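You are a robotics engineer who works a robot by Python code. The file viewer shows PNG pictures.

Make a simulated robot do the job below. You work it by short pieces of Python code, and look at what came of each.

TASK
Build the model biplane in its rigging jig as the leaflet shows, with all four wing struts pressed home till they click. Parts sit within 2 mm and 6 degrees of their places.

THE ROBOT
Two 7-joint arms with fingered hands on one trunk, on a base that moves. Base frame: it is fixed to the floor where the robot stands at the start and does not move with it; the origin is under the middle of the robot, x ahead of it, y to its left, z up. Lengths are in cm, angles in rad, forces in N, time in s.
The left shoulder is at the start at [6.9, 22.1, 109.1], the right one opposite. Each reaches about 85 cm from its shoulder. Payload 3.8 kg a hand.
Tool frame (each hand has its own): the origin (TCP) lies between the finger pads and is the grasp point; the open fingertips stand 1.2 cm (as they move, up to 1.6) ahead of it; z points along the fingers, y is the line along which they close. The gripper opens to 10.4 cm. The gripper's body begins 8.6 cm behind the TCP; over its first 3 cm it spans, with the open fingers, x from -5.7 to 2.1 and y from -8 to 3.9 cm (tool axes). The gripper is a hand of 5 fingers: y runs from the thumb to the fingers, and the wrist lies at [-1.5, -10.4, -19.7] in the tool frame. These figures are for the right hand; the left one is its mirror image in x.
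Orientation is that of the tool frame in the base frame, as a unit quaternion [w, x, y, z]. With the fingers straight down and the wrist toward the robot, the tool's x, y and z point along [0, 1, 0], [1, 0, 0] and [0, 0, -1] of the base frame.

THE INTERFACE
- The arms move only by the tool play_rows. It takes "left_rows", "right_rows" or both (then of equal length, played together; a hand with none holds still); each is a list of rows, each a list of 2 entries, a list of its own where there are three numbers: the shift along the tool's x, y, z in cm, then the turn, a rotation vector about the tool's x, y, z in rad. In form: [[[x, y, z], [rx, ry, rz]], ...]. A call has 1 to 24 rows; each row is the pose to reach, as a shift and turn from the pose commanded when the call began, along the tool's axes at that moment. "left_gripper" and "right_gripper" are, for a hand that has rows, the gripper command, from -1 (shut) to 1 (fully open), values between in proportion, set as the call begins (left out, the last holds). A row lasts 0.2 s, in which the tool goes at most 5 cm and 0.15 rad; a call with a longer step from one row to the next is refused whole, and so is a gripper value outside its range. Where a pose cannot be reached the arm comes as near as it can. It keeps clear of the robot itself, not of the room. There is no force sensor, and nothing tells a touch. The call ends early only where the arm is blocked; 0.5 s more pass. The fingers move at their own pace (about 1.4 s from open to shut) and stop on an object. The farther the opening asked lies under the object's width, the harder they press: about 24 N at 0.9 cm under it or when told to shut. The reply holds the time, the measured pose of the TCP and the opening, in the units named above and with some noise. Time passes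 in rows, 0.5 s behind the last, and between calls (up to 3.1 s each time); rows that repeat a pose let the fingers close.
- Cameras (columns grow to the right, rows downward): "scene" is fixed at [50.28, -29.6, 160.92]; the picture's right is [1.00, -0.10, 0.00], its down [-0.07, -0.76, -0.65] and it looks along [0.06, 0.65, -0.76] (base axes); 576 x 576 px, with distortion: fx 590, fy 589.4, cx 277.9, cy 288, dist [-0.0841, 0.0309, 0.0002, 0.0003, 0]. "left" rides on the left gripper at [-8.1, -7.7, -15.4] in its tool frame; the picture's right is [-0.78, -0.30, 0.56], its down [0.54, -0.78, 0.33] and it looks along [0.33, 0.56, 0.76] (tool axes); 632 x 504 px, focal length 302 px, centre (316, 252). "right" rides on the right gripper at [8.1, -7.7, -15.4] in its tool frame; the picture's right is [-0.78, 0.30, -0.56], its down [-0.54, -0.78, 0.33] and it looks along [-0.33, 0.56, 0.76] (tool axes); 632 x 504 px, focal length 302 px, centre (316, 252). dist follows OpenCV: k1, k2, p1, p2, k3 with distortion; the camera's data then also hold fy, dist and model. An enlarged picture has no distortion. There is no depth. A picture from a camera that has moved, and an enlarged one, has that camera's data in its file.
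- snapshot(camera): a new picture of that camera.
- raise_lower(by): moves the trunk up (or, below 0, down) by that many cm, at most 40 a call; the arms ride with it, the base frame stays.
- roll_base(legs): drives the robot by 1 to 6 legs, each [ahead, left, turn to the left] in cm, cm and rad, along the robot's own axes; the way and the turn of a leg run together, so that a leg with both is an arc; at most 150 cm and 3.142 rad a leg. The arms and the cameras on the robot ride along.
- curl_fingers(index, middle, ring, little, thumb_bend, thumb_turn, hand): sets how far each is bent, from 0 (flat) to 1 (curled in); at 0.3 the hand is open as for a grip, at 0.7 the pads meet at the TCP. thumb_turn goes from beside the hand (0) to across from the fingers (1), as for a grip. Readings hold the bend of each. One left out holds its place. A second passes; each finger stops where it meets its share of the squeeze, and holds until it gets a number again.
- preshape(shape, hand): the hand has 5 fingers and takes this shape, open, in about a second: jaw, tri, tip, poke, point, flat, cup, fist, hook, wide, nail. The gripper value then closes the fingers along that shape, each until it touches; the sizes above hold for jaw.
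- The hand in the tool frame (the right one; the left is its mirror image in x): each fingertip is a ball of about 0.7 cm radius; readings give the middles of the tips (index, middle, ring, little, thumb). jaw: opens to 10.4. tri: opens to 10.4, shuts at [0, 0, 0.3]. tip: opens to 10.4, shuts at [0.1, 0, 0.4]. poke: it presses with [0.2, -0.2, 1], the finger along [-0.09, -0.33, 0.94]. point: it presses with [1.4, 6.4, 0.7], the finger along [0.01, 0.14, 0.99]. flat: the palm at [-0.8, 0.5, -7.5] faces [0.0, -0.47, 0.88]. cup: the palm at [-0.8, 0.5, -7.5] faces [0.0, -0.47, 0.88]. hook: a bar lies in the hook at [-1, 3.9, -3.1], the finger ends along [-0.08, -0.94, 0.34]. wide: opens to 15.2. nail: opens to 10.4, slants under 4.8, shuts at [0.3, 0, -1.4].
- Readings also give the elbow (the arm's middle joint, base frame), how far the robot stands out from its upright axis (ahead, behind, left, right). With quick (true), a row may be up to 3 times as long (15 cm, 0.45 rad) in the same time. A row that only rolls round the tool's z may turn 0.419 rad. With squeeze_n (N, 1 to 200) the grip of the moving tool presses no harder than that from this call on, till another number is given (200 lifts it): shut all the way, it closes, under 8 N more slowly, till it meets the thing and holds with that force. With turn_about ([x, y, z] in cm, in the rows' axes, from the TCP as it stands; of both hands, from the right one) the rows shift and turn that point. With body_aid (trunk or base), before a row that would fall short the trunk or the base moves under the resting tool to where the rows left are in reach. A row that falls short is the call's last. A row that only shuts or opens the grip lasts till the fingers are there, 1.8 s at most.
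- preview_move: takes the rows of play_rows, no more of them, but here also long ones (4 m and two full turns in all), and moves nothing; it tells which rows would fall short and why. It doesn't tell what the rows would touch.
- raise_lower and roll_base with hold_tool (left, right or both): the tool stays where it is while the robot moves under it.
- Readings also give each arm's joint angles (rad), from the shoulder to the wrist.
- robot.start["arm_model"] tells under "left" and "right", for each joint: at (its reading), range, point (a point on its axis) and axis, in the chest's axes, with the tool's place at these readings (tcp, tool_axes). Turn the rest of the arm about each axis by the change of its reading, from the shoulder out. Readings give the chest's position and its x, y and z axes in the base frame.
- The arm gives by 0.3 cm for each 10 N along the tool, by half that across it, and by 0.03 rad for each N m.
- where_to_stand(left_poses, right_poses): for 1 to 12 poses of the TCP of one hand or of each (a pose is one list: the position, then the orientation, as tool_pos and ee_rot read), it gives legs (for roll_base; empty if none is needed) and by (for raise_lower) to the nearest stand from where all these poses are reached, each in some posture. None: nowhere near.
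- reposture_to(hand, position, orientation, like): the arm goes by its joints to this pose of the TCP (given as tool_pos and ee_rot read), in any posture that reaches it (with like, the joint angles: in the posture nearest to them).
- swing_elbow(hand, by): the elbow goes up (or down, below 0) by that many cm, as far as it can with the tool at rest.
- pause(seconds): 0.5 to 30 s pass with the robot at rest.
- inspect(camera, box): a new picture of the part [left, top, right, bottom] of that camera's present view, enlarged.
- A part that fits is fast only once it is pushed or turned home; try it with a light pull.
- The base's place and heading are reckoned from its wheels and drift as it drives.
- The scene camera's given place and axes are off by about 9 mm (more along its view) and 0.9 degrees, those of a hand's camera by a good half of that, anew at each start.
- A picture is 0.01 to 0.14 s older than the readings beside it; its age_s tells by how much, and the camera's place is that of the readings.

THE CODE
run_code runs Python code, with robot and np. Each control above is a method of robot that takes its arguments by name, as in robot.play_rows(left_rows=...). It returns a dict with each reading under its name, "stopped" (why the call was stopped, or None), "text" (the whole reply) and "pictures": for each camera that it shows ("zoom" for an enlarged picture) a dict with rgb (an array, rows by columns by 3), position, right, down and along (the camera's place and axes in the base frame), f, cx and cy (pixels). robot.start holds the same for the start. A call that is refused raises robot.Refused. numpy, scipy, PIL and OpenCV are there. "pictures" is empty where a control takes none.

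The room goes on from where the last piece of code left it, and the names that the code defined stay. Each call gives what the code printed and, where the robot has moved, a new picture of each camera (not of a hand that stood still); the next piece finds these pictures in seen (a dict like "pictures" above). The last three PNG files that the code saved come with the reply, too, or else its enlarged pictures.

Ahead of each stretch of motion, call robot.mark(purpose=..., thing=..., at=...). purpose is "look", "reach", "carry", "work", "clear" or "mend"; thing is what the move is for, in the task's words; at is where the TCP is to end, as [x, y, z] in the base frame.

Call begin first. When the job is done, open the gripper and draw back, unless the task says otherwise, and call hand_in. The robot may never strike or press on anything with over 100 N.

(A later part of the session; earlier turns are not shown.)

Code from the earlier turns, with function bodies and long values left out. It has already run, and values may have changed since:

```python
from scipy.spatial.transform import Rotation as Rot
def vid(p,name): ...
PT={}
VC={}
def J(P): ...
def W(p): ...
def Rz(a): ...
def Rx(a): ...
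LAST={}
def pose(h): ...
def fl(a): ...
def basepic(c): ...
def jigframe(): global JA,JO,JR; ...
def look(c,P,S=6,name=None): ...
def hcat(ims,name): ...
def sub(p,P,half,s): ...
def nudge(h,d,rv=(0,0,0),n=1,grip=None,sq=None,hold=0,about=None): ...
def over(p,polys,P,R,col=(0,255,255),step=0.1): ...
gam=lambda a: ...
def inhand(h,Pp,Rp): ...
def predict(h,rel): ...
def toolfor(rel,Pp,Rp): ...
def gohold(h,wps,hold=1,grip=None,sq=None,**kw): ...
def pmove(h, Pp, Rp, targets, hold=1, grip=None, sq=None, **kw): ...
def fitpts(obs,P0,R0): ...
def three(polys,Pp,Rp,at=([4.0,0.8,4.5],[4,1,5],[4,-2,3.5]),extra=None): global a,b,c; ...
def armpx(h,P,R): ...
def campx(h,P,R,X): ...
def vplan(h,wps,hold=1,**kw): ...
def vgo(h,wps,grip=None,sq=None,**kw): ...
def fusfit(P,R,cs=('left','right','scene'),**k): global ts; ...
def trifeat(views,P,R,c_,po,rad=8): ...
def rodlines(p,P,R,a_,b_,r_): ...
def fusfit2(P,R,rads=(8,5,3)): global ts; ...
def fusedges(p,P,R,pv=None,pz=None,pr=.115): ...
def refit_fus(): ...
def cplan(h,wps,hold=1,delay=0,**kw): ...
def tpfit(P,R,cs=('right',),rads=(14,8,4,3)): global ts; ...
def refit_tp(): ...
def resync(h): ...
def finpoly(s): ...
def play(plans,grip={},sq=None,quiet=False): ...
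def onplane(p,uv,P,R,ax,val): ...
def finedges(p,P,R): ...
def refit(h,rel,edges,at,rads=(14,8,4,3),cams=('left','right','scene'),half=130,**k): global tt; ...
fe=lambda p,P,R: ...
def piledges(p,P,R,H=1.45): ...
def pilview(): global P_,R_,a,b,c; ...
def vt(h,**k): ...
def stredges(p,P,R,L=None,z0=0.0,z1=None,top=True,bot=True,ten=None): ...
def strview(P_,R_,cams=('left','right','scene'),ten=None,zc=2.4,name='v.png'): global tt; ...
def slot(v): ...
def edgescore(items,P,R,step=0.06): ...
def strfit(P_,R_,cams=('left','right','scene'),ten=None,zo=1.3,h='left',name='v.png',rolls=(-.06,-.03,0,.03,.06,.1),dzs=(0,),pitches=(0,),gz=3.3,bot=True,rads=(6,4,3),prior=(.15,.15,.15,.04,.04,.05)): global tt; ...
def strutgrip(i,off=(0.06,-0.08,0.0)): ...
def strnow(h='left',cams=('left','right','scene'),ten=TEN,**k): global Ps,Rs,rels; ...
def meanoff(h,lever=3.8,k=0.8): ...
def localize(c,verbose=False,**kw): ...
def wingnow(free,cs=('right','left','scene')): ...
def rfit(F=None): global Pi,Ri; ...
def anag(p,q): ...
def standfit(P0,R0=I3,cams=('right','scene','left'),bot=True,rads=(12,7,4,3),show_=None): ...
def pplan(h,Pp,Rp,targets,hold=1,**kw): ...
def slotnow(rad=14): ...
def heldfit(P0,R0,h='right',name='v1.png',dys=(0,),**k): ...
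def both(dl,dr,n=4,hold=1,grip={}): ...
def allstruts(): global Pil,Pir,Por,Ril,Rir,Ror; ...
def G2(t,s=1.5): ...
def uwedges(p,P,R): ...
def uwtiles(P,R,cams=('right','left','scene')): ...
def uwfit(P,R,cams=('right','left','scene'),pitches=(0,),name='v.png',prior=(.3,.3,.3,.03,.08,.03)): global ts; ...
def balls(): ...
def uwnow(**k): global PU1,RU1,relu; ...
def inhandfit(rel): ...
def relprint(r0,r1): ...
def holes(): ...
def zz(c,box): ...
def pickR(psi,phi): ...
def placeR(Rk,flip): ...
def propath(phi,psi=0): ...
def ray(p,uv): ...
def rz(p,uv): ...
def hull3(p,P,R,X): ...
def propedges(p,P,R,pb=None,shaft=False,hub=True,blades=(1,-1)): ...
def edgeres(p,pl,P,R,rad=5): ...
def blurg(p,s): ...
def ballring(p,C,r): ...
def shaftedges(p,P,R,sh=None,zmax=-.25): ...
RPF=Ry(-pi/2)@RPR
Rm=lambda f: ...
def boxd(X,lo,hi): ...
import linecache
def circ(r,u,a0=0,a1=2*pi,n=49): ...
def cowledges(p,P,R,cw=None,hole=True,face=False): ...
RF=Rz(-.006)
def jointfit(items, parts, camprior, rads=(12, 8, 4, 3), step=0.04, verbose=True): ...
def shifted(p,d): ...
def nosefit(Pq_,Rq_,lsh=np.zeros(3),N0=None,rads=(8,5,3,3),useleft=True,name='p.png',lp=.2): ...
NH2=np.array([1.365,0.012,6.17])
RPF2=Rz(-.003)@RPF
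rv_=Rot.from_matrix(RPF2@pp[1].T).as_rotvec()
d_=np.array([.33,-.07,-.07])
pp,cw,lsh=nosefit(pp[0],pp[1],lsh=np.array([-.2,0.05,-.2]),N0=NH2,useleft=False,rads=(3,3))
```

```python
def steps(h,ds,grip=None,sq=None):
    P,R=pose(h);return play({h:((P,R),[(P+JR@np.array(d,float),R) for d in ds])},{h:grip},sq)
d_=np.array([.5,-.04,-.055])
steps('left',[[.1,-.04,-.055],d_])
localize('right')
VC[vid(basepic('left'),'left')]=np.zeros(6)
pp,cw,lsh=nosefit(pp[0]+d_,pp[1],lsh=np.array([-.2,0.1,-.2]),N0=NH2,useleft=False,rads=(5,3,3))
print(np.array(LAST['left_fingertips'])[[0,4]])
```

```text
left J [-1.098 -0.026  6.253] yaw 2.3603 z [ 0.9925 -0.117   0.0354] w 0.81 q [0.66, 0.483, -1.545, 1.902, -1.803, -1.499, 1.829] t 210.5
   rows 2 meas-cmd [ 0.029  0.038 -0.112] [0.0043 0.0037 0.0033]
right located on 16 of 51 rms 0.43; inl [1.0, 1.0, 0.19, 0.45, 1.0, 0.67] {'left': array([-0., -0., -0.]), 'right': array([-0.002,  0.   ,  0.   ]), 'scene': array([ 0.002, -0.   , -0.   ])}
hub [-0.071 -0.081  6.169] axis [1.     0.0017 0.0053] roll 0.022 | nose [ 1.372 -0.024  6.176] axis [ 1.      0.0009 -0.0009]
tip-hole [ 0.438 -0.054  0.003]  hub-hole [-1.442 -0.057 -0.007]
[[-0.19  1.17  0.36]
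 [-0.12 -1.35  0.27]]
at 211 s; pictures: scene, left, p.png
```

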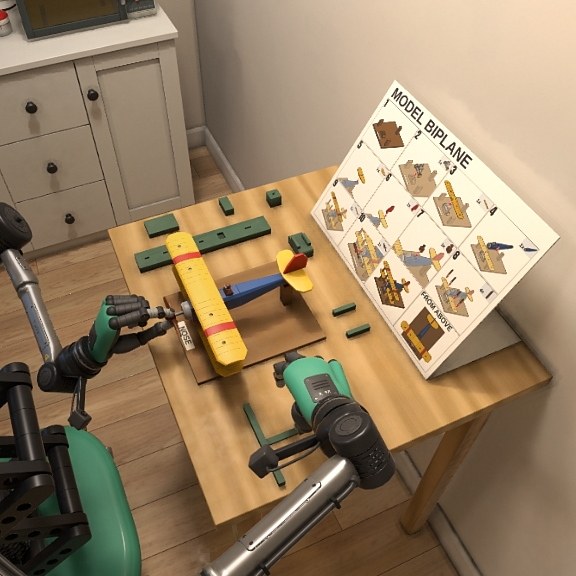

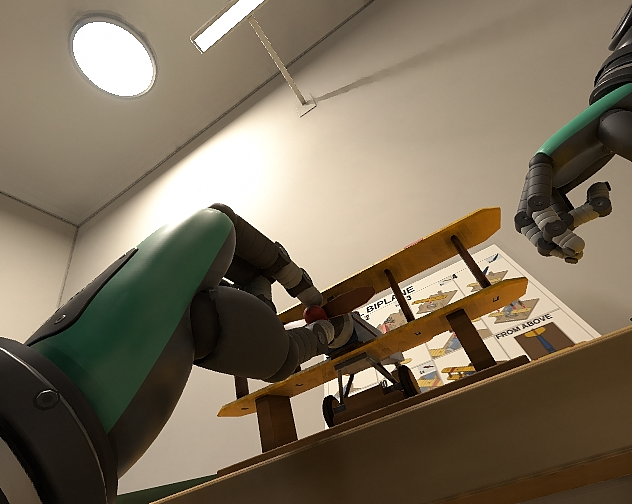

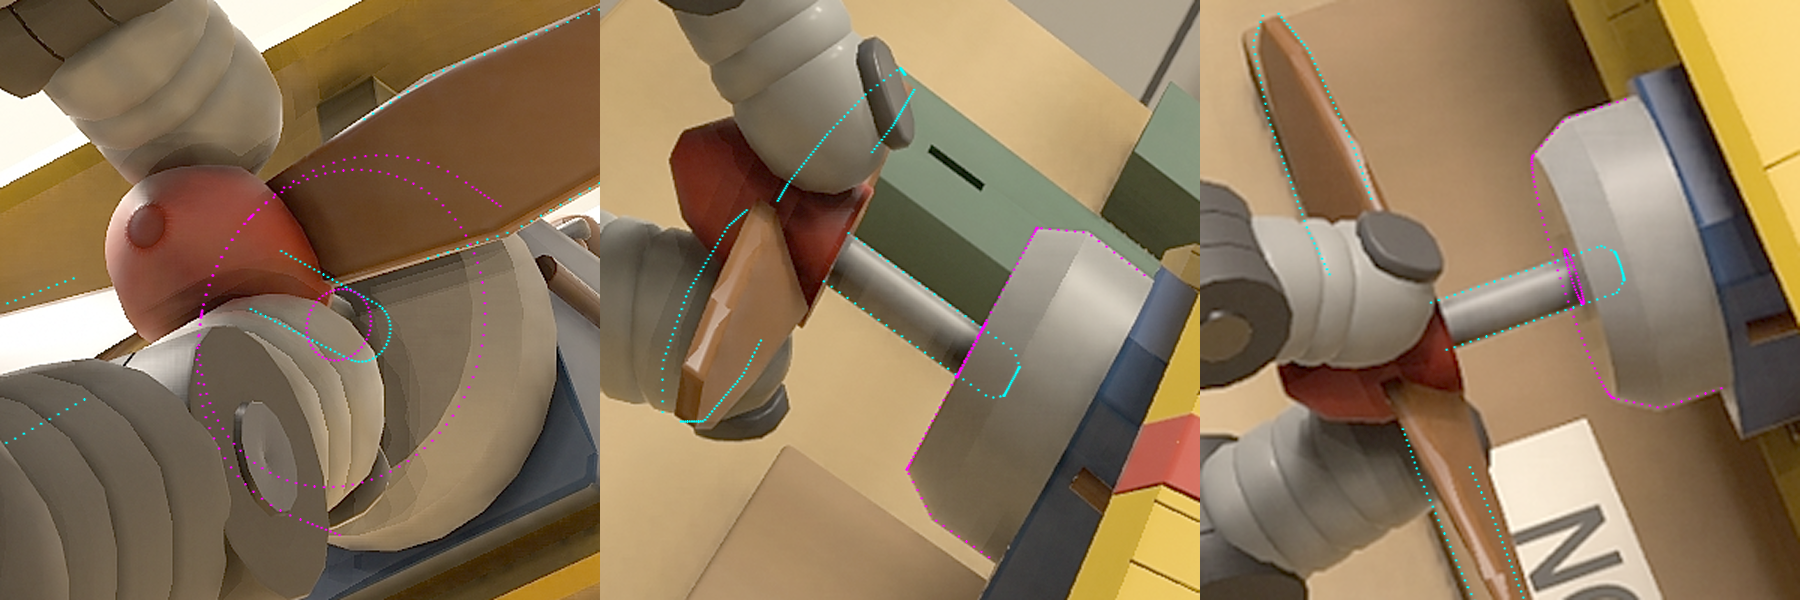

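```python
for yw in (0.02,.04,.06):
    pp_,cw_,_=nosefit(np.array([-.07,-.11,6.17]),Rz(yw)@RPF2,lsh=np.array([-.2,0.1,-.2]),N0=NH2,useleft=False,rads=(6,4,3,3))
```

```text
inl [1.0, 1.0, 0.37, 0.66, 1.0, 0.7] {'left': array([ 0., -0.,  0.]), 'right': array([-0.002,  0.   , -0.   ]), 'scene': array([ 0.002, -0.   , -0.   ])}
hub [-0.007 -0.093  6.18 ] axis [ 0.9997  0.0206 -0.0107] roll 0.0193 | nose [ 1.371 -0.025  6.177] axis [ 1.      0.0008 -0.001 ]
tip-hole [ 0.501 -0.03  -0.017]  hub-hole [-1.379 -0.068  0.004]
inl [0.97, 0.98, 0.39, 0.43, 1.0, 0.68] {'left': array([ 0.,  0., -0.]), 'right': array([-0.002,  0.   ,  0.   ]), 'scene': array([ 0.002, -0.   , -0.   ])}
hub [-0.052 -0.107  6.186] axis [ 0.999   0.0392 -0.0198] roll -0.0326 | nose [ 1.372 -0.022  6.176] axis [ 1.      0.001  -0.0011]
tip-hole [ 0.454 -0.011 -0.027]  hub-hole [-1.424 -0.084  0.01 ]
inl [1.0, 0.98, 0.38, 0.43, 1.0, 0.64] {'left': array([-0.,  0., -0.]), 'right': array([-0.001,  0.   ,  0.   ]), 'scene': array([ 0.001, -0.   , -0.   ])}
hub [-0.053 -0.107  6.186] axis [ 0.999   0.0396 -0.0194] roll -0.0319 | nose [ 1.372 -0.021  6.175] axis [ 1.      0.0009 -0.0009]
tip-hole [ 0.453 -0.011 -0.026]  hub-hole [-1.425 -0.086  0.011]
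at 211 s; pictures: p.png
```

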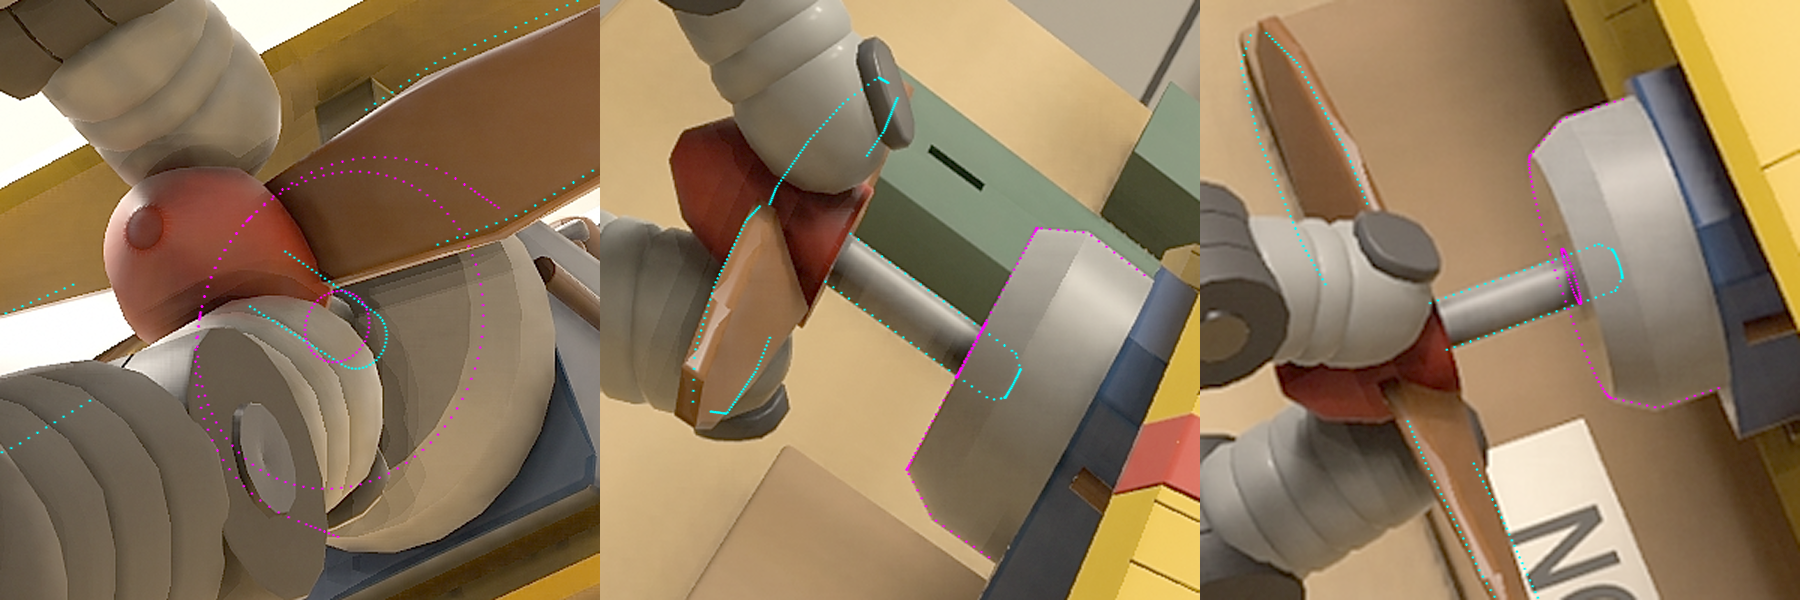

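```python
d_=np.array([.65,.11,-.005])
steps('left',[[.2,.11,-.005],d_])
localize('right')
VC[vid(basepic('left'),'left')]=np.zeros(6)
pp,cw,lsh=nosefit(np.array([.64,0,6.175]),RPF2,lsh=np.array([-.2,0.1,-.2]),N0=NH2,useleft=False,rads=(8,5,3,3))
print(np.array(LAST['left_fingertips'])[[0,4]])
```

```text
left J [-0.466  0.008  6.393] yaw 2.3751 z [ 0.9926 -0.117   0.0336] w 0.91 q [0.668, 0.483, -1.536, 1.894, -1.794, -1.491, 1.838] t 211.3
   rows 2 meas-cmd [ 0.011 -0.036  0.031] [0.0067 0.0052 0.0033]
right located on 13 of 51 rms 0.73; inl [1.0, 1.0, 0.38, 0.35, 1.0, 0.77] {'left': array([ 0., -0., -0.]), 'right': array([-0.001,  0.   ,  0.   ]), 'scene': array([ 0.001, -0.   , -0.   ])}
hub [0.584 0.003 6.172] axis [ 0.9995  0.0227 -0.0198] roll -0.0253 | nose [ 1.377 -0.009  6.166] axis [ 1.     -0.0001 -0.0003]
tip-hole [ 1.086  0.054 -0.032]  hub-hole [-0.793  0.011  0.006]
[[-0.15  1.02  0.44]
 [-0.17 -1.29  0.23]]
at 211 s; pictures: scene, left, p.png
```

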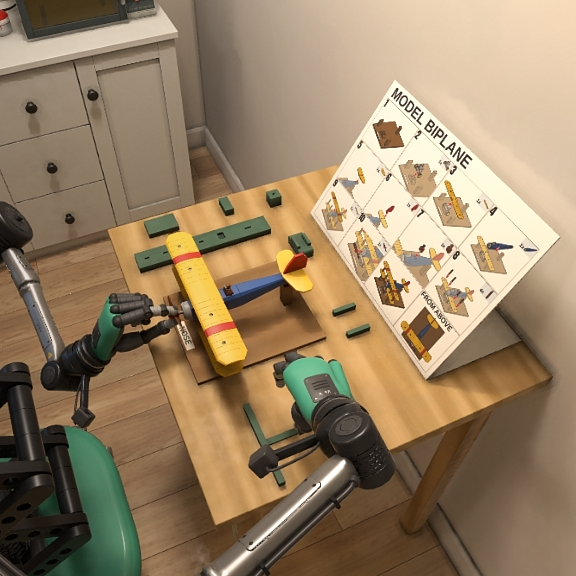

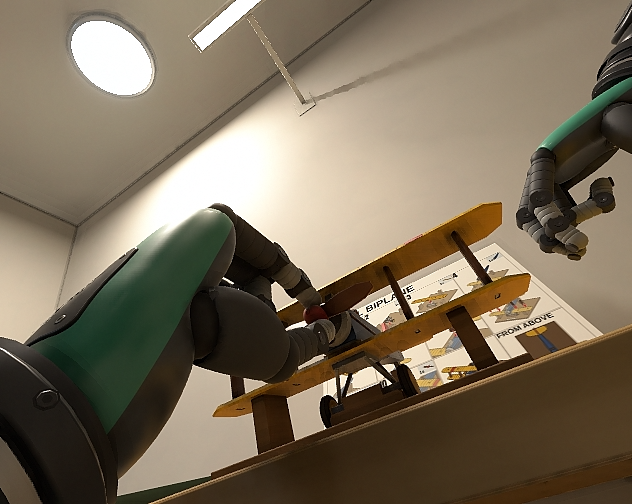

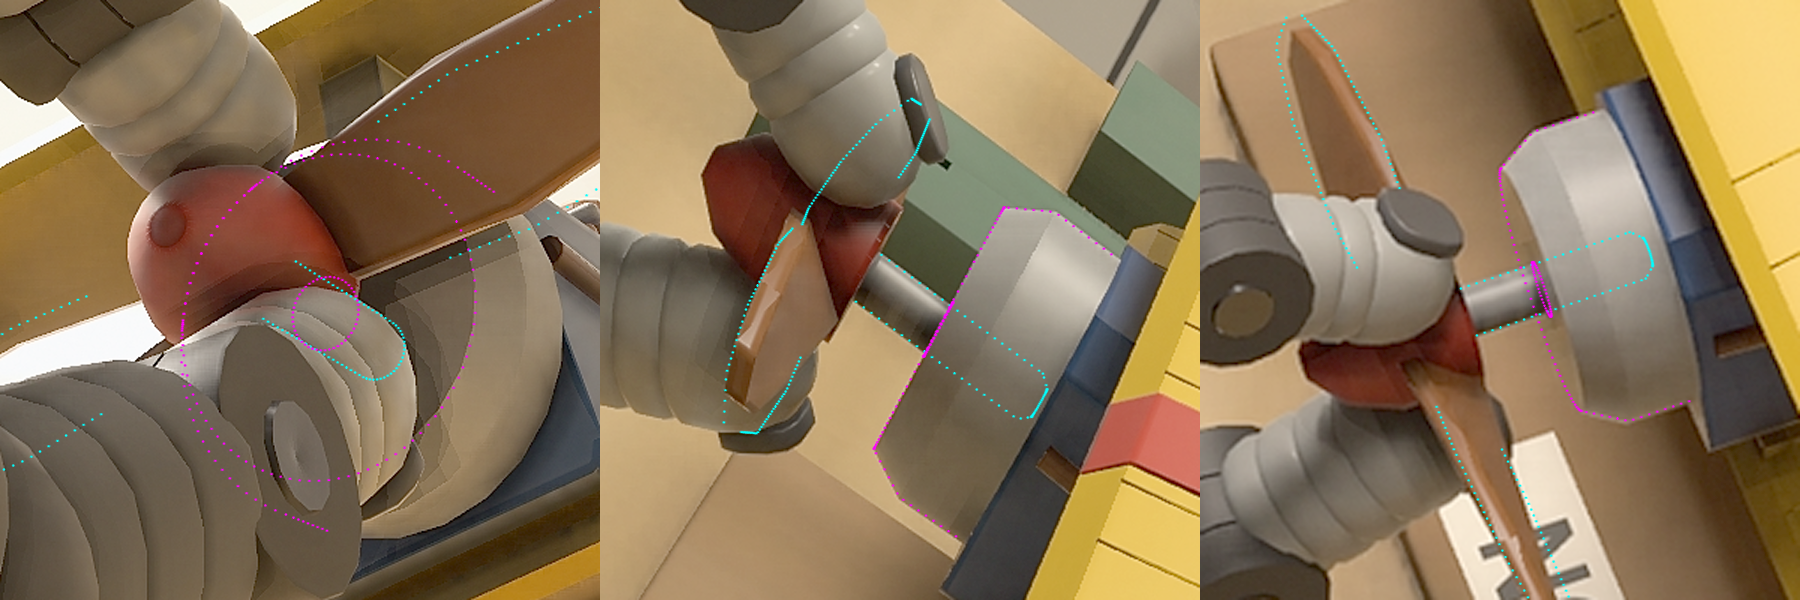

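```python
for rl in (-.12,-.05,-.08):
    pp_,cw_,_=nosefit(np.array([.62,0,6.17]),Rx(rl)@Rz(.01)@RPF2,lsh=np.array([-.2,0.1,-.2]),N0=NH2,useleft=False,rads=(6,4,3,3))
```

```text
inl [1.0, 1.0, 0.43, 0.42, 1.0, 0.7] {'left': array([ 0.,  0., -0.]), 'right': array([-0.002,  0.   ,  0.   ]), 'scene': array([ 0.002, -0.   , -0.   ])}
hub [0.622 0.015 6.169] axis [ 0.9998  0.0023 -0.0177] roll -0.1224 | nose [ 1.376 -0.011  6.167] axis [ 1.      0.0001 -0.0005]
tip-hole [ 1.126  0.031 -0.032]  hub-hole [-0.754  0.026  0.002]
inl [1.0, 1.0, 0.31, 0.61, 0.95, 0.74] {'left': array([-0.,  0.,  0.]), 'right': array([-0.002,  0.   , -0.   ]), 'scene': array([ 0.002, -0.   ,  0.   ])}
hub [0.59  0.014 6.157] axis [0.9999 0.0033 0.0115] roll -0.0928 | nose [ 1.377 -0.01   6.168] axis [ 1.     -0.0004 -0.0002]
tip-hole [1.093 0.03  0.011]  hub-hole [-0.787  0.024 -0.011]
inl [1.0, 1.0, 0.26, 0.61, 1.0, 0.76] {'left': array([-0., -0.,  0.]), 'right': array([-0.002,  0.   ,  0.   ]), 'scene': array([ 0.001, -0.   , -0.   ])}
hub [0.59  0.013 6.158] axis [0.9999 0.0035 0.0103] roll -0.0928 | nose [ 1.377 -0.01   6.167] axis [ 1.     -0.0001 -0.0003]
tip-hole [1.093 0.029 0.01 ]  hub-hole [-0.787  0.023 -0.009]
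at 211 s; pictures: p.png
```

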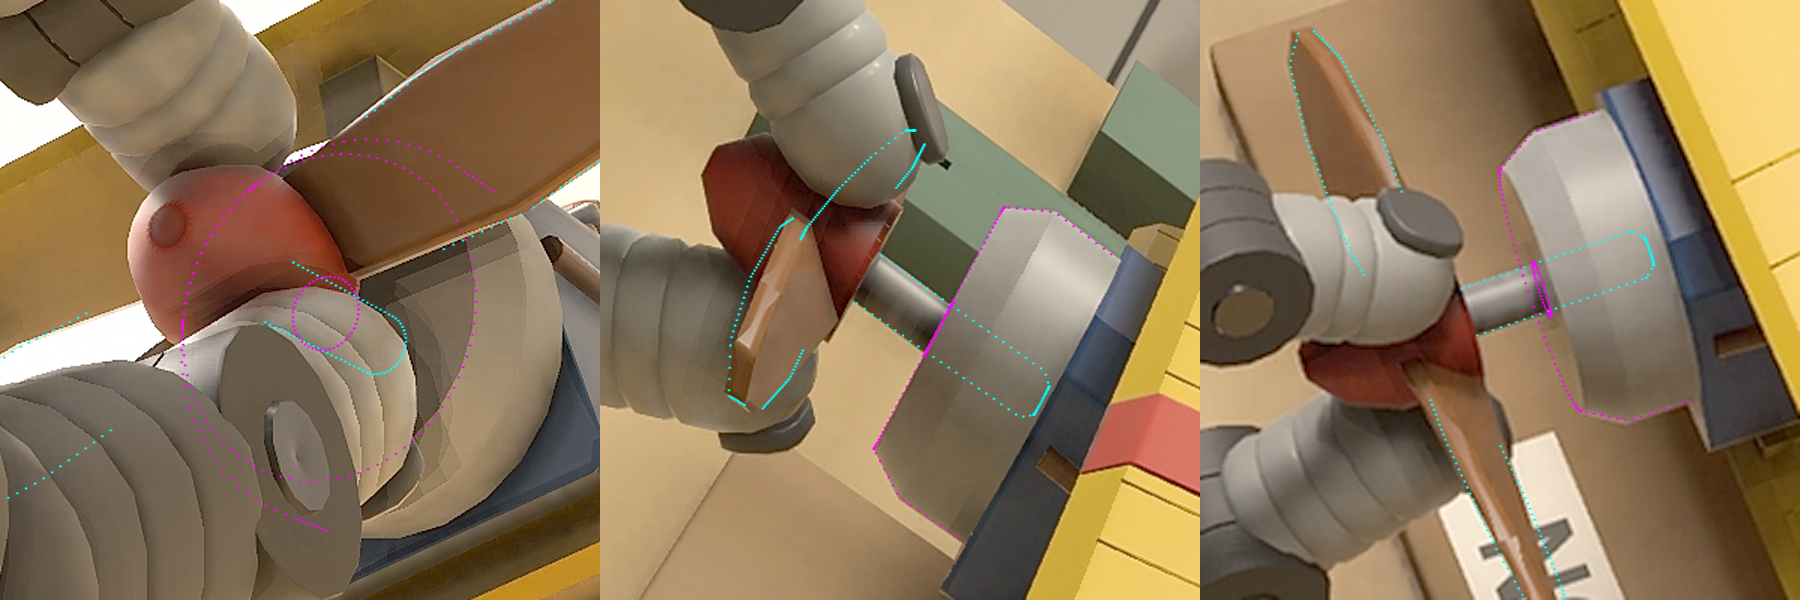

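```python
pp=pp_
robot.mark(purpose='work',thing='propeller',at=fl(W([0.25,0.03,6.25])))
nudge('left',[.58,-.005,0.005],[.085,0,0],n=3,about=pp[0])
localize('right')
VC[vid(basepic('left'),'left')]=np.zeros(6)
for rl in (-.05,.05,0):
    pp,cw,lsh=nosefit(np.array([1.15,0,6.17]),Rx(rl)@RPF2,lsh=np.array([-.2,0.1,-.2]),N0=NH2,useleft=False,rads=(8,5,3,3))
print(np.array(LAST['left_fingertips'])[[0,4]])
```

```text
left J [ 0.025 -0.038  6.333] yaw -2.1018 z [ 0.9922 -0.1221  0.0234] w 0.94 q [0.684, 0.52, -1.536, 1.918, -1.78, -1.435, 1.789] t 212.4
   rows 3 meas-cmd [-0.078 -0.055 -0.036] [0.0018 0.0059 0.0005]
right located on 12 of 51 rms 0.49; inl [1.0, 1.0, 0.38, 0.61, 0.97, 0.7] {'left': array([ 0., -0.,  0.]), 'right': array([-0.001,  0.   ,  0.   ]), 'scene': array([ 0.   , -0.001, -0.   ])}
hub [1.083 0.061 6.176] axis [0.9999 0.0057 0.0124] roll -0.0854 | nose [1.395 0.073 6.173] axis [ 1.     -0.0063 -0.0006]
tip-hole [ 1.568 -0.001  0.026]  hub-hole [-0.311 -0.012  0.003]
inl [1.0, 1.0, 0.32, 0.67, 0.99, 0.7] {'left': array([0., 0., 0.]), 'right': array([-0.001,  0.   ,  0.   ]), 'scene': array([ 0.001, -0.001, -0.   ])}
hub [1.058 0.057 6.18 ] axis [ 1.      0.0045 -0.0051] roll 0.0275 | nose [1.394 0.073 6.172] axis [ 1.     -0.0061 -0.0004]
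tip-hole [ 1.543 -0.007 -0.001]  hub-hole [-0.337 -0.016  0.008]
inl [1.0, 1.0, 0.34, 0.68, 0.97, 0.7] {'left': array([-0.,  0., -0.]), 'right': array([-0.001,  0.   ,  0.   ]), 'scene': array([ 0.001, -0.001, -0.   ])}
hub [1.056 0.051 6.185] axis [ 1.      0.0031 -0.006 ] roll 0.0298 | nose [1.395 0.074 6.172] axis [ 1.     -0.0062 -0.0004]
tip-hole [ 1.541 -0.016  0.001]  hub-hole [-0.339 -0.022  0.013]
[[-0.15  1.02  0.44]
 [-0.09 -1.36  0.32]]
at 212 s; pictures: scene, left, p.png
```

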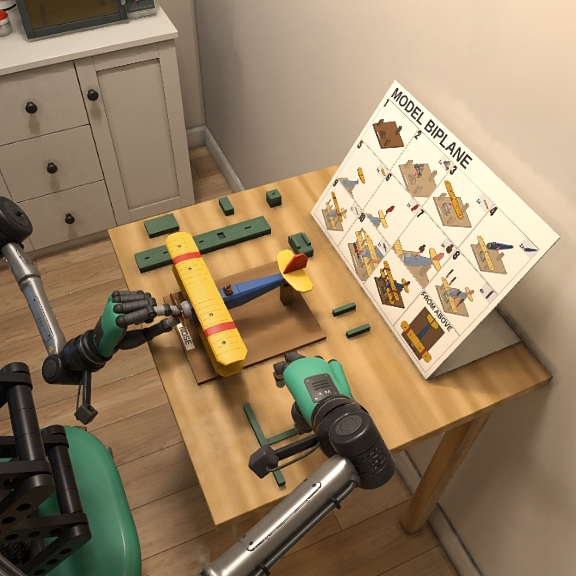

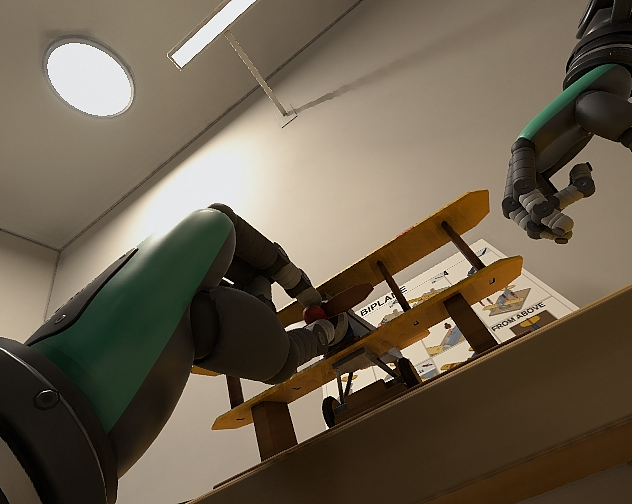

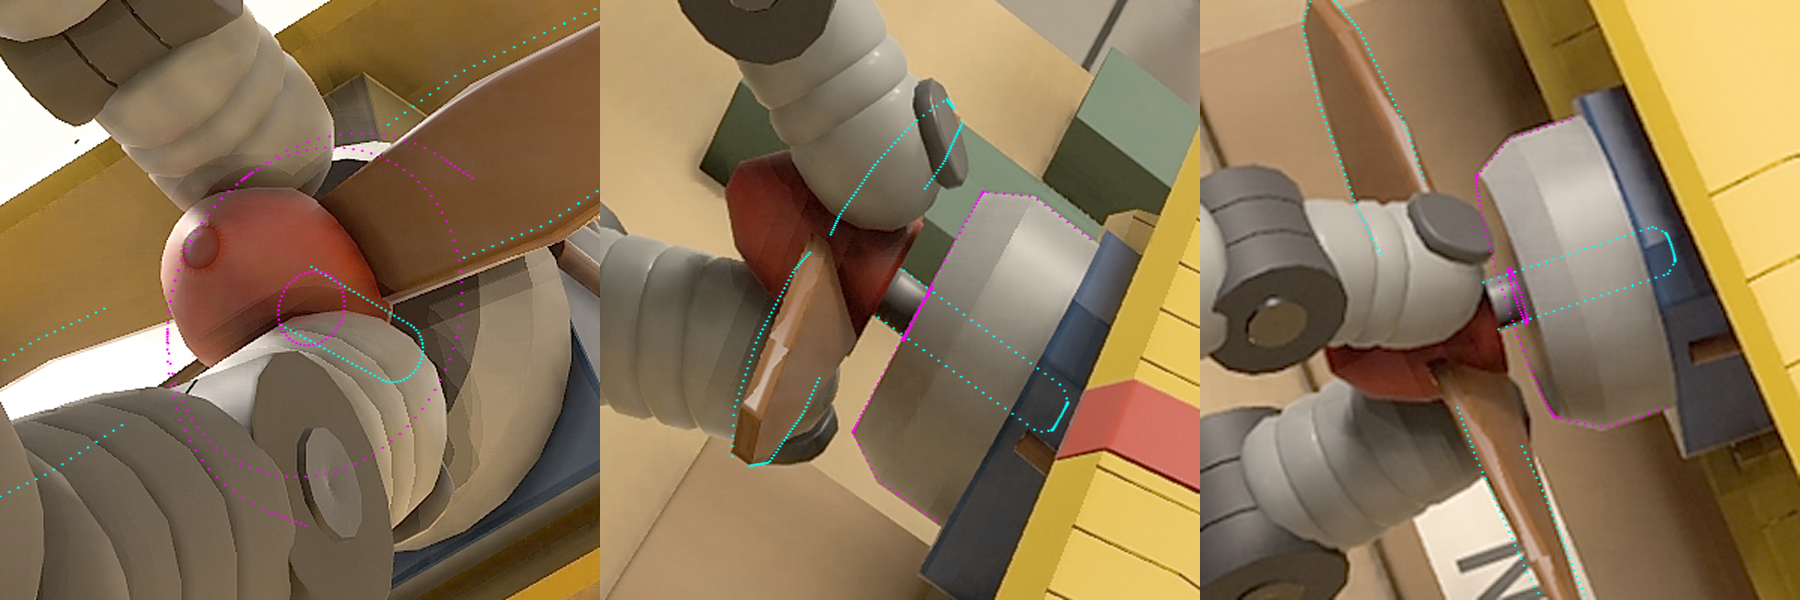

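```python
steps('left',[[.15,-.045,0],[.33,-.045,0]])
localize('right')
VC[vid(basepic('left'),'left')]=np.zeros(6)
for rl in (-.02,.1,.04):
    pp,cw,lsh=nosefit(np.array([1.36,0.02,6.17]),Rx(rl)@RPF2,lsh=np.array([-.2,0.1,-.2]),N0=NH2+[.03,.02,0],useleft=False,rads=(8,5,3,3))
print(np.array(LAST['left_fingertips'])[[0,4]])
tr=look('right',NH2,6);ts=look('scene',NH2,6)
hcat([gam(sub(tr,NH2,120,5)['rgb']),gam(sub(ts,NH2,75,8)['rgb'])],'p2.png')
```

```text
left J [ 0.455 -0.011  6.343] yaw -2.1248 z [ 0.9919 -0.1249  0.0242] w 0.93 q [0.689, 0.515, -1.531, 1.909, -1.775, -1.429, 1.796] t 213.2
   rows 2 meas-cmd [ 0.022  0.017 -0.028] [ 0.0007  0.0052 -0.0024]
right located on 11 of 51 rms 0.31; inl [0.67, 0.17, 0.31, 0.64, 0.75, 0.53] {'left': array([-0., -0.,  0.]), 'right': array([-0.001,  0.   ,  0.   ]), 'scene': array([ 0., -0., -0.])}
hub [1.447 0.283 6.11 ] axis [ 0.9997 -0.0099  0.0209] roll -0.0383 | nose [1.468 0.014 6.176] axis [ 1.     -0.006  -0.0003]
tip-hole [ 1.859  0.251 -0.027]  hub-hole [-0.021  0.269 -0.066]
inl [0.33, 0.5, 0.43, 0.59, 0.67, 0.53] {'left': array([-0., -0.,  0.]), 'right': array([0., 0., 0.]), 'scene': array([-0.001, -0.   , -0.   ])}
hub [ 1.403 -0.016  6.195] axis [ 0.9992 -0.0115  0.0394] roll 0.0369 | nose [1.469 0.015 6.174] axis [ 1.     -0.0056  0.0003]
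tip-hole [ 1.813 -0.052  0.095]  hub-hole [-0.066 -0.031  0.021]
inl [0.17, 0.33, 0.38, 0.6, 0.76, 0.55] {'left': array([-0., -0.,  0.]), 'right': array([0.001, 0.   , 0.   ]), 'scene': array([-0.001, -0.   , -0.   ])}
hub [ 1.425 -0.044  6.214] axis [ 0.9997 -0.0003 -0.0224] roll 0.0304 | nose [1.469 0.015 6.175] axis [ 1.     -0.0061  0.0003]
tip-hole [ 1.835 -0.06  -0.003]  hub-hole [-0.045 -0.059  0.039]
[[-0.15  1.02  0.44]
 [-0.09 -1.36  0.32]]
at 213 s; pictures: scene, left, p.png
```

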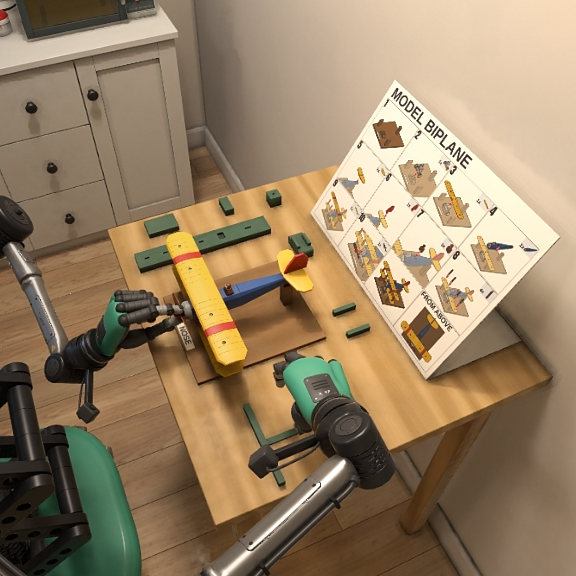

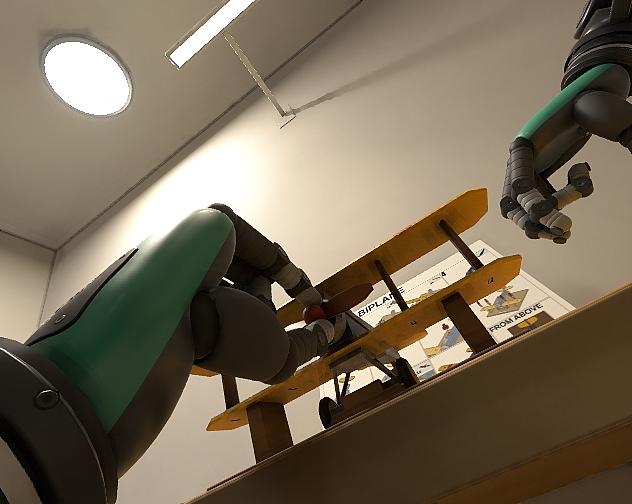

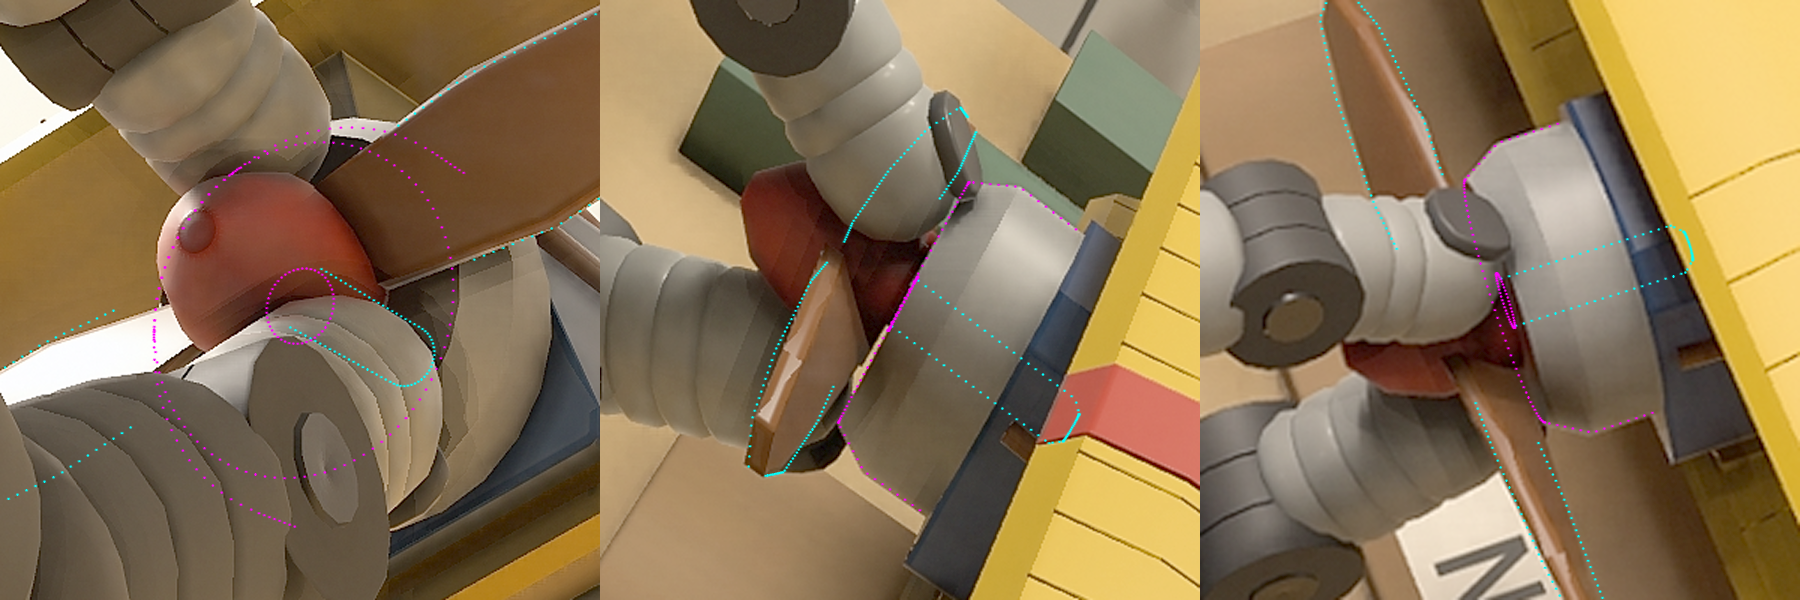

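```python
hcat([gam(sub(tr,NH2,100,4.5)['rgb']),gam(sub(ts,NH2,60,7.5)['rgb'])],'p2.png')
```

```text
at 213 s; pictures: p2.png
```

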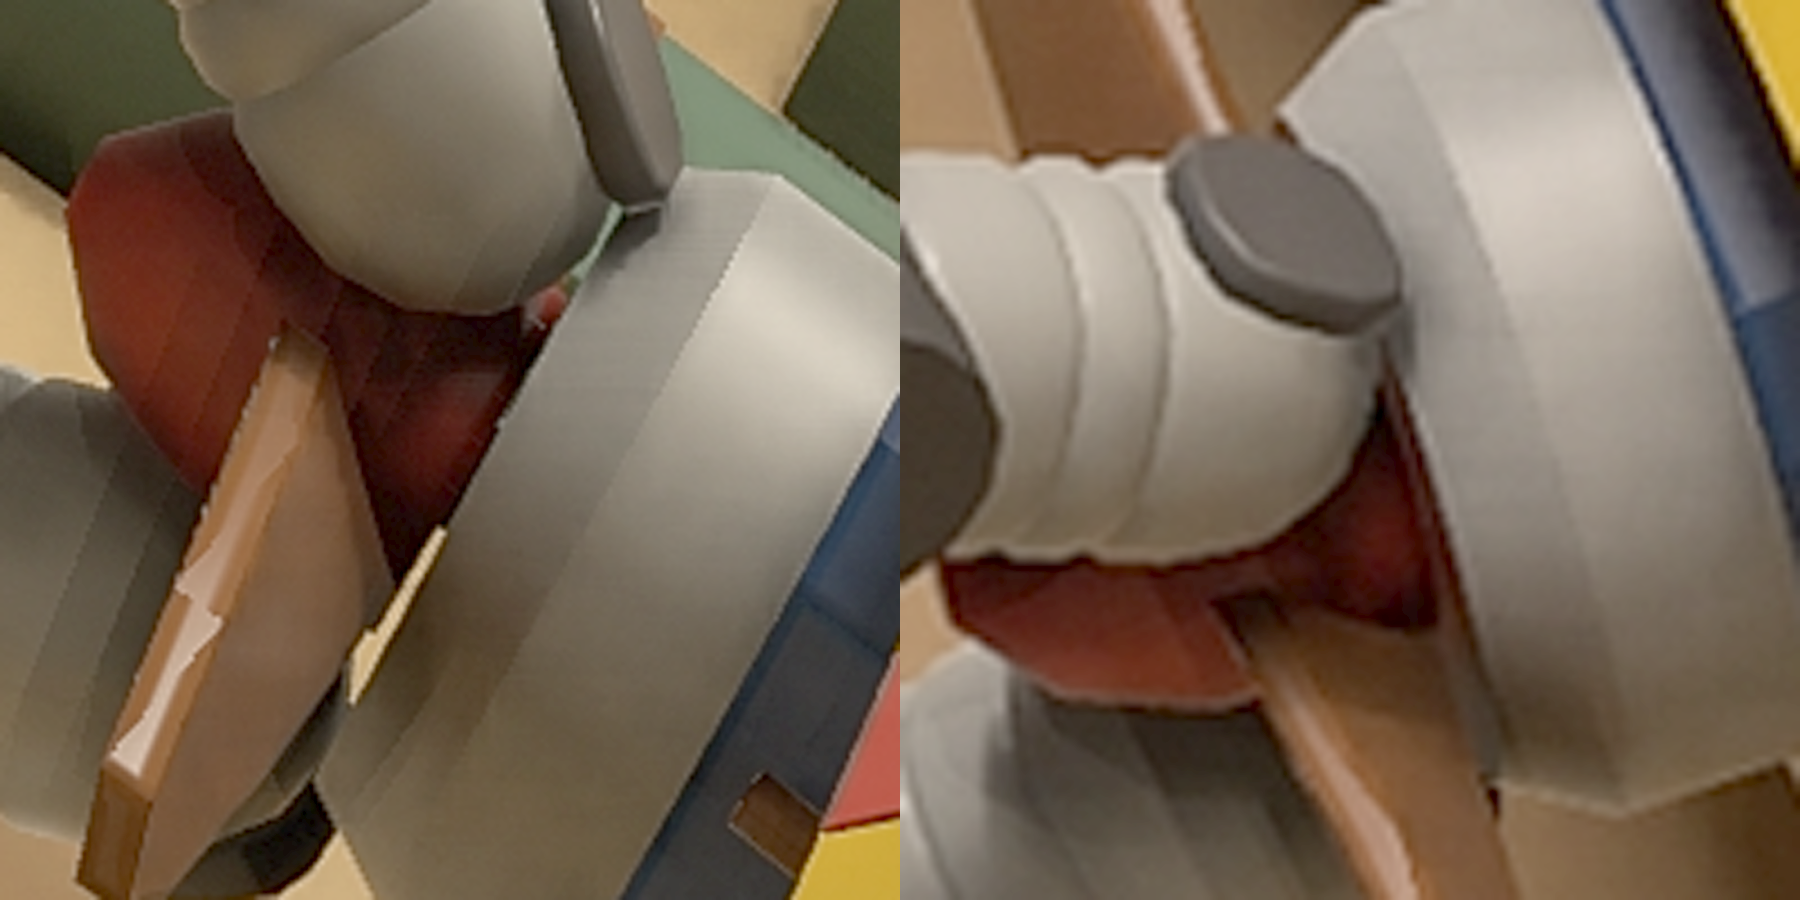

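```python
robot.mark(purpose='clear',thing='propeller',at=fl(W([-3.1,0,6.3])))
steps('left',[[0,0,0],[0,0,0],[-.5,0,0],[-1.9,0,0],[-3.5,0,0]],grip=3.0)
localize('right')
VC[vid(basepic('left'),'left')]=np.zeros(6)
def propfinal(P0,R0,N0,rads=(8,5,3,3),name='p.png'):
    tr=look('right',P0,6);ts=look('scene',P0,6)
    it=[('right',tr,0,propedges(tr,P0,R0),1),('scene',ts,0,propedges(ts,P0,R0),1),('right',tr,1,cowledges(tr,N0,RF,hole=False),1),('scene',ts,1,cowledges(ts,N0,RF,hole=False),1)]
    (pp,cw),sh=jointfit(it,[(P0,R0,(.2,.05,.05,.1,.03,.03)),(N0,RF,(.1,.1,.1,1e-4,.01,.01))],{'right':.005,'scene':.005},rads=rads)
    P_,R_=pp;print('hub',P_.round(3),'axis',(-R_[:,2]).round(4),'roll',round(float(np.arcsin(R_[2,1])),4),'| nose',cw[0].round(3),'axis',cw[1][:,0].round(4),'hub-hole',(P_-cw[0]).round(3))
    ims=[]
    for t,half in ((tr,180),(ts,150)):
        s_=sub(t,P_,half,900/(2*half));s_['rgb']=gam(s_['rgb'])
        ims.append(over(over(s_,propedges(s_,P_,R_),P_,R_,step=.1),cowledges(s_,*cw,hole=False),*cw,col=(255,0,255),step=.1))
    hcat(ims,name);return pp,cw
for rl in (-.05,.12,.03): pp,cw=propfinal(np.array([1.43,.015,6.16]),Rx(rl)@RPF2,np.array([1.46,.015,6.17]))
```

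```text
left J [-3.289 -0.031  6.383] yaw -2.1149 z [ 0.9916 -0.127   0.0244] w 2.96 q [0.635, 0.534, -1.571, 1.976, -1.836, -1.464, 1.74] t 215.6
   rows 5 meas-cmd [-0.222  0.006  0.031] [ 0.0026  0.0048 -0.0044]
right located on 14 of 51 rms 0.37; inl [0.59, 0.68, 0.85, 0.6] {'right': array([-0.001,  0.   ,  0.001]), 'scene': array([ 0.001, -0.001, -0.001])}
hub [1.446 0.06  6.141] axis [ 0.9988 -0.007   0.0481] roll -0.0169 | nose [1.495 0.073 6.175] axis [ 1.     -0.0072  0.0028] hub-hole [-0.049 -0.013 -0.034]
inl [0.55, 0.67, 0.85, 0.57] {'right': array([-0.   ,  0.   ,  0.001]), 'scene': array([ 0.   , -0.001, -0.001])}
hub [1.442 0.051 6.148] axis [ 0.999  -0.0074  0.045 ] roll -0.0238 | nose [1.495 0.074 6.174] axis [ 1.     -0.0075  0.0031] hub-hole [-0.053 -0.023 -0.026]
inl [0.57, 0.68, 0.84, 0.59] {'right': array([-0.001,  0.   ,  0.001]), 'scene': array([ 0.   , -0.001, -0.001])}
hub [1.445 0.061 6.138] axis [ 0.9989 -0.0072  0.0467] roll -0.0161 | nose [1.495 0.073 6.176] axis [ 1.     -0.0075  0.0026] hub-hole [-0.05  -0.013 -0.038]
at 216 s; pictures: scene, left, p.png
```

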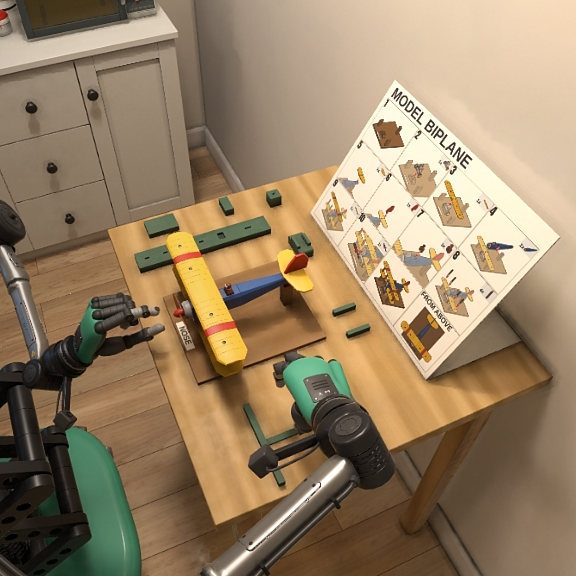

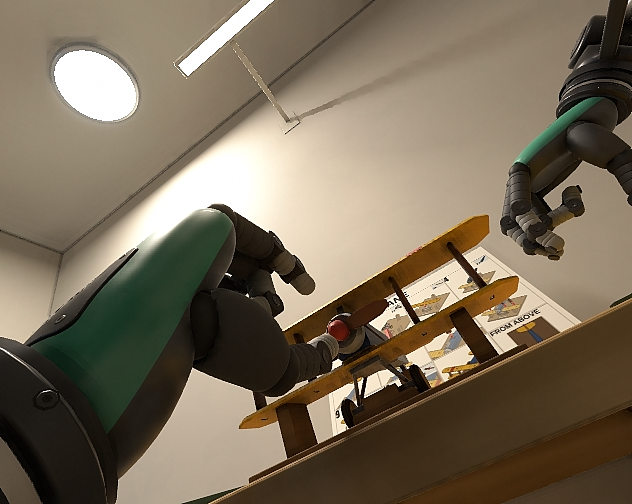

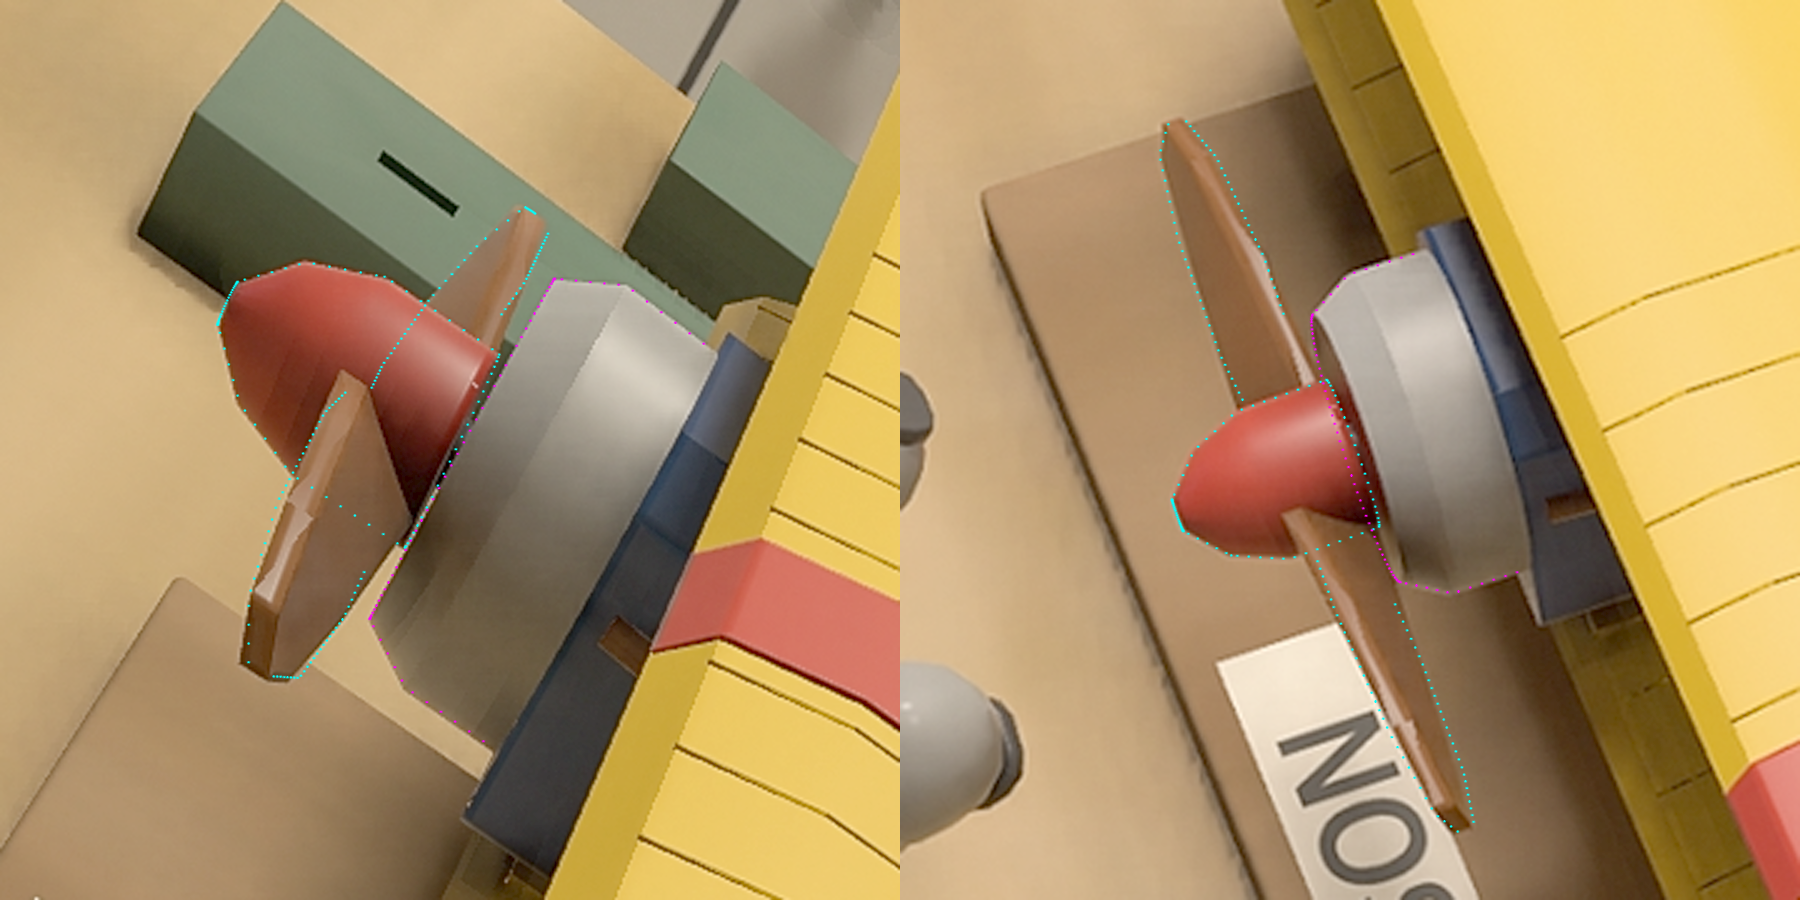

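```python
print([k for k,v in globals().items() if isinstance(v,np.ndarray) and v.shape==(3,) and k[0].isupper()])
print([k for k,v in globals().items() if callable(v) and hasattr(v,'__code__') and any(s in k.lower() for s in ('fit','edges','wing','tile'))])
print([k for k in PT if k[0]=='J' or 'pin' in k.lower() or 'post' in k.lower()])
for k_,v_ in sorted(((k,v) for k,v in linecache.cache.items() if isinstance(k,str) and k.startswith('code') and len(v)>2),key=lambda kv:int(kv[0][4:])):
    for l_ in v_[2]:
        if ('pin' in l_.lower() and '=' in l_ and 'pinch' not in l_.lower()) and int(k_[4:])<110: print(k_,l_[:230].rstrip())
```

```text
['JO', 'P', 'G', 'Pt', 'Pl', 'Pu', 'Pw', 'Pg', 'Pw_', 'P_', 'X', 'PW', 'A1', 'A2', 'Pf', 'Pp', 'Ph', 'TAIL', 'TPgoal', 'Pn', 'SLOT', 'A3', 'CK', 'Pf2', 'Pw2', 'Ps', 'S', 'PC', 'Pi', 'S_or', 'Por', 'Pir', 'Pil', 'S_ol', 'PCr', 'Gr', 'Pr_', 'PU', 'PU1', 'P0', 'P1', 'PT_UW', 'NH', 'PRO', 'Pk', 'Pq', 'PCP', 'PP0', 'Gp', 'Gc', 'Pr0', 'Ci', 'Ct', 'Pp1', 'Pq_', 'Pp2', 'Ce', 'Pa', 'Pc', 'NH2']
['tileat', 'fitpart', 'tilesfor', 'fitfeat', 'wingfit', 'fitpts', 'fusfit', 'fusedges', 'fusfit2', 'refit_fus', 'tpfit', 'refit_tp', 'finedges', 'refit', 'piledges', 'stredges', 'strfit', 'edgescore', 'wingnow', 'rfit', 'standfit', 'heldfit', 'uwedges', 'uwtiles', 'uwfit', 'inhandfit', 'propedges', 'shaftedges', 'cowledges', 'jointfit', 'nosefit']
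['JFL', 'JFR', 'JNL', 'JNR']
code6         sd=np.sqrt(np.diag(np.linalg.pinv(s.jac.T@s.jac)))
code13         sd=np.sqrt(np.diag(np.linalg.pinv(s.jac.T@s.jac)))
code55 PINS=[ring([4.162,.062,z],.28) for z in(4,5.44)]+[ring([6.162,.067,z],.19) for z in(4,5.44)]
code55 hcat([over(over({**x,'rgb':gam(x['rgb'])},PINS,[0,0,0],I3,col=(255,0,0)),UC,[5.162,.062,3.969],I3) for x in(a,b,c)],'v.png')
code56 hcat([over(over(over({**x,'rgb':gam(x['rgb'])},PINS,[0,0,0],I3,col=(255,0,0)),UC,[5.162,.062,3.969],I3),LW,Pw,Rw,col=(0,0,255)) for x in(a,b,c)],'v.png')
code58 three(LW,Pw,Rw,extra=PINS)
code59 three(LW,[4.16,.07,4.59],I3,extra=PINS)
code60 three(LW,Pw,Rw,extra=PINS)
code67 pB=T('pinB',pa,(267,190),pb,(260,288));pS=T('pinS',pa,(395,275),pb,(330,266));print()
at 216 s; pictures: none, as the robot has not moved
```

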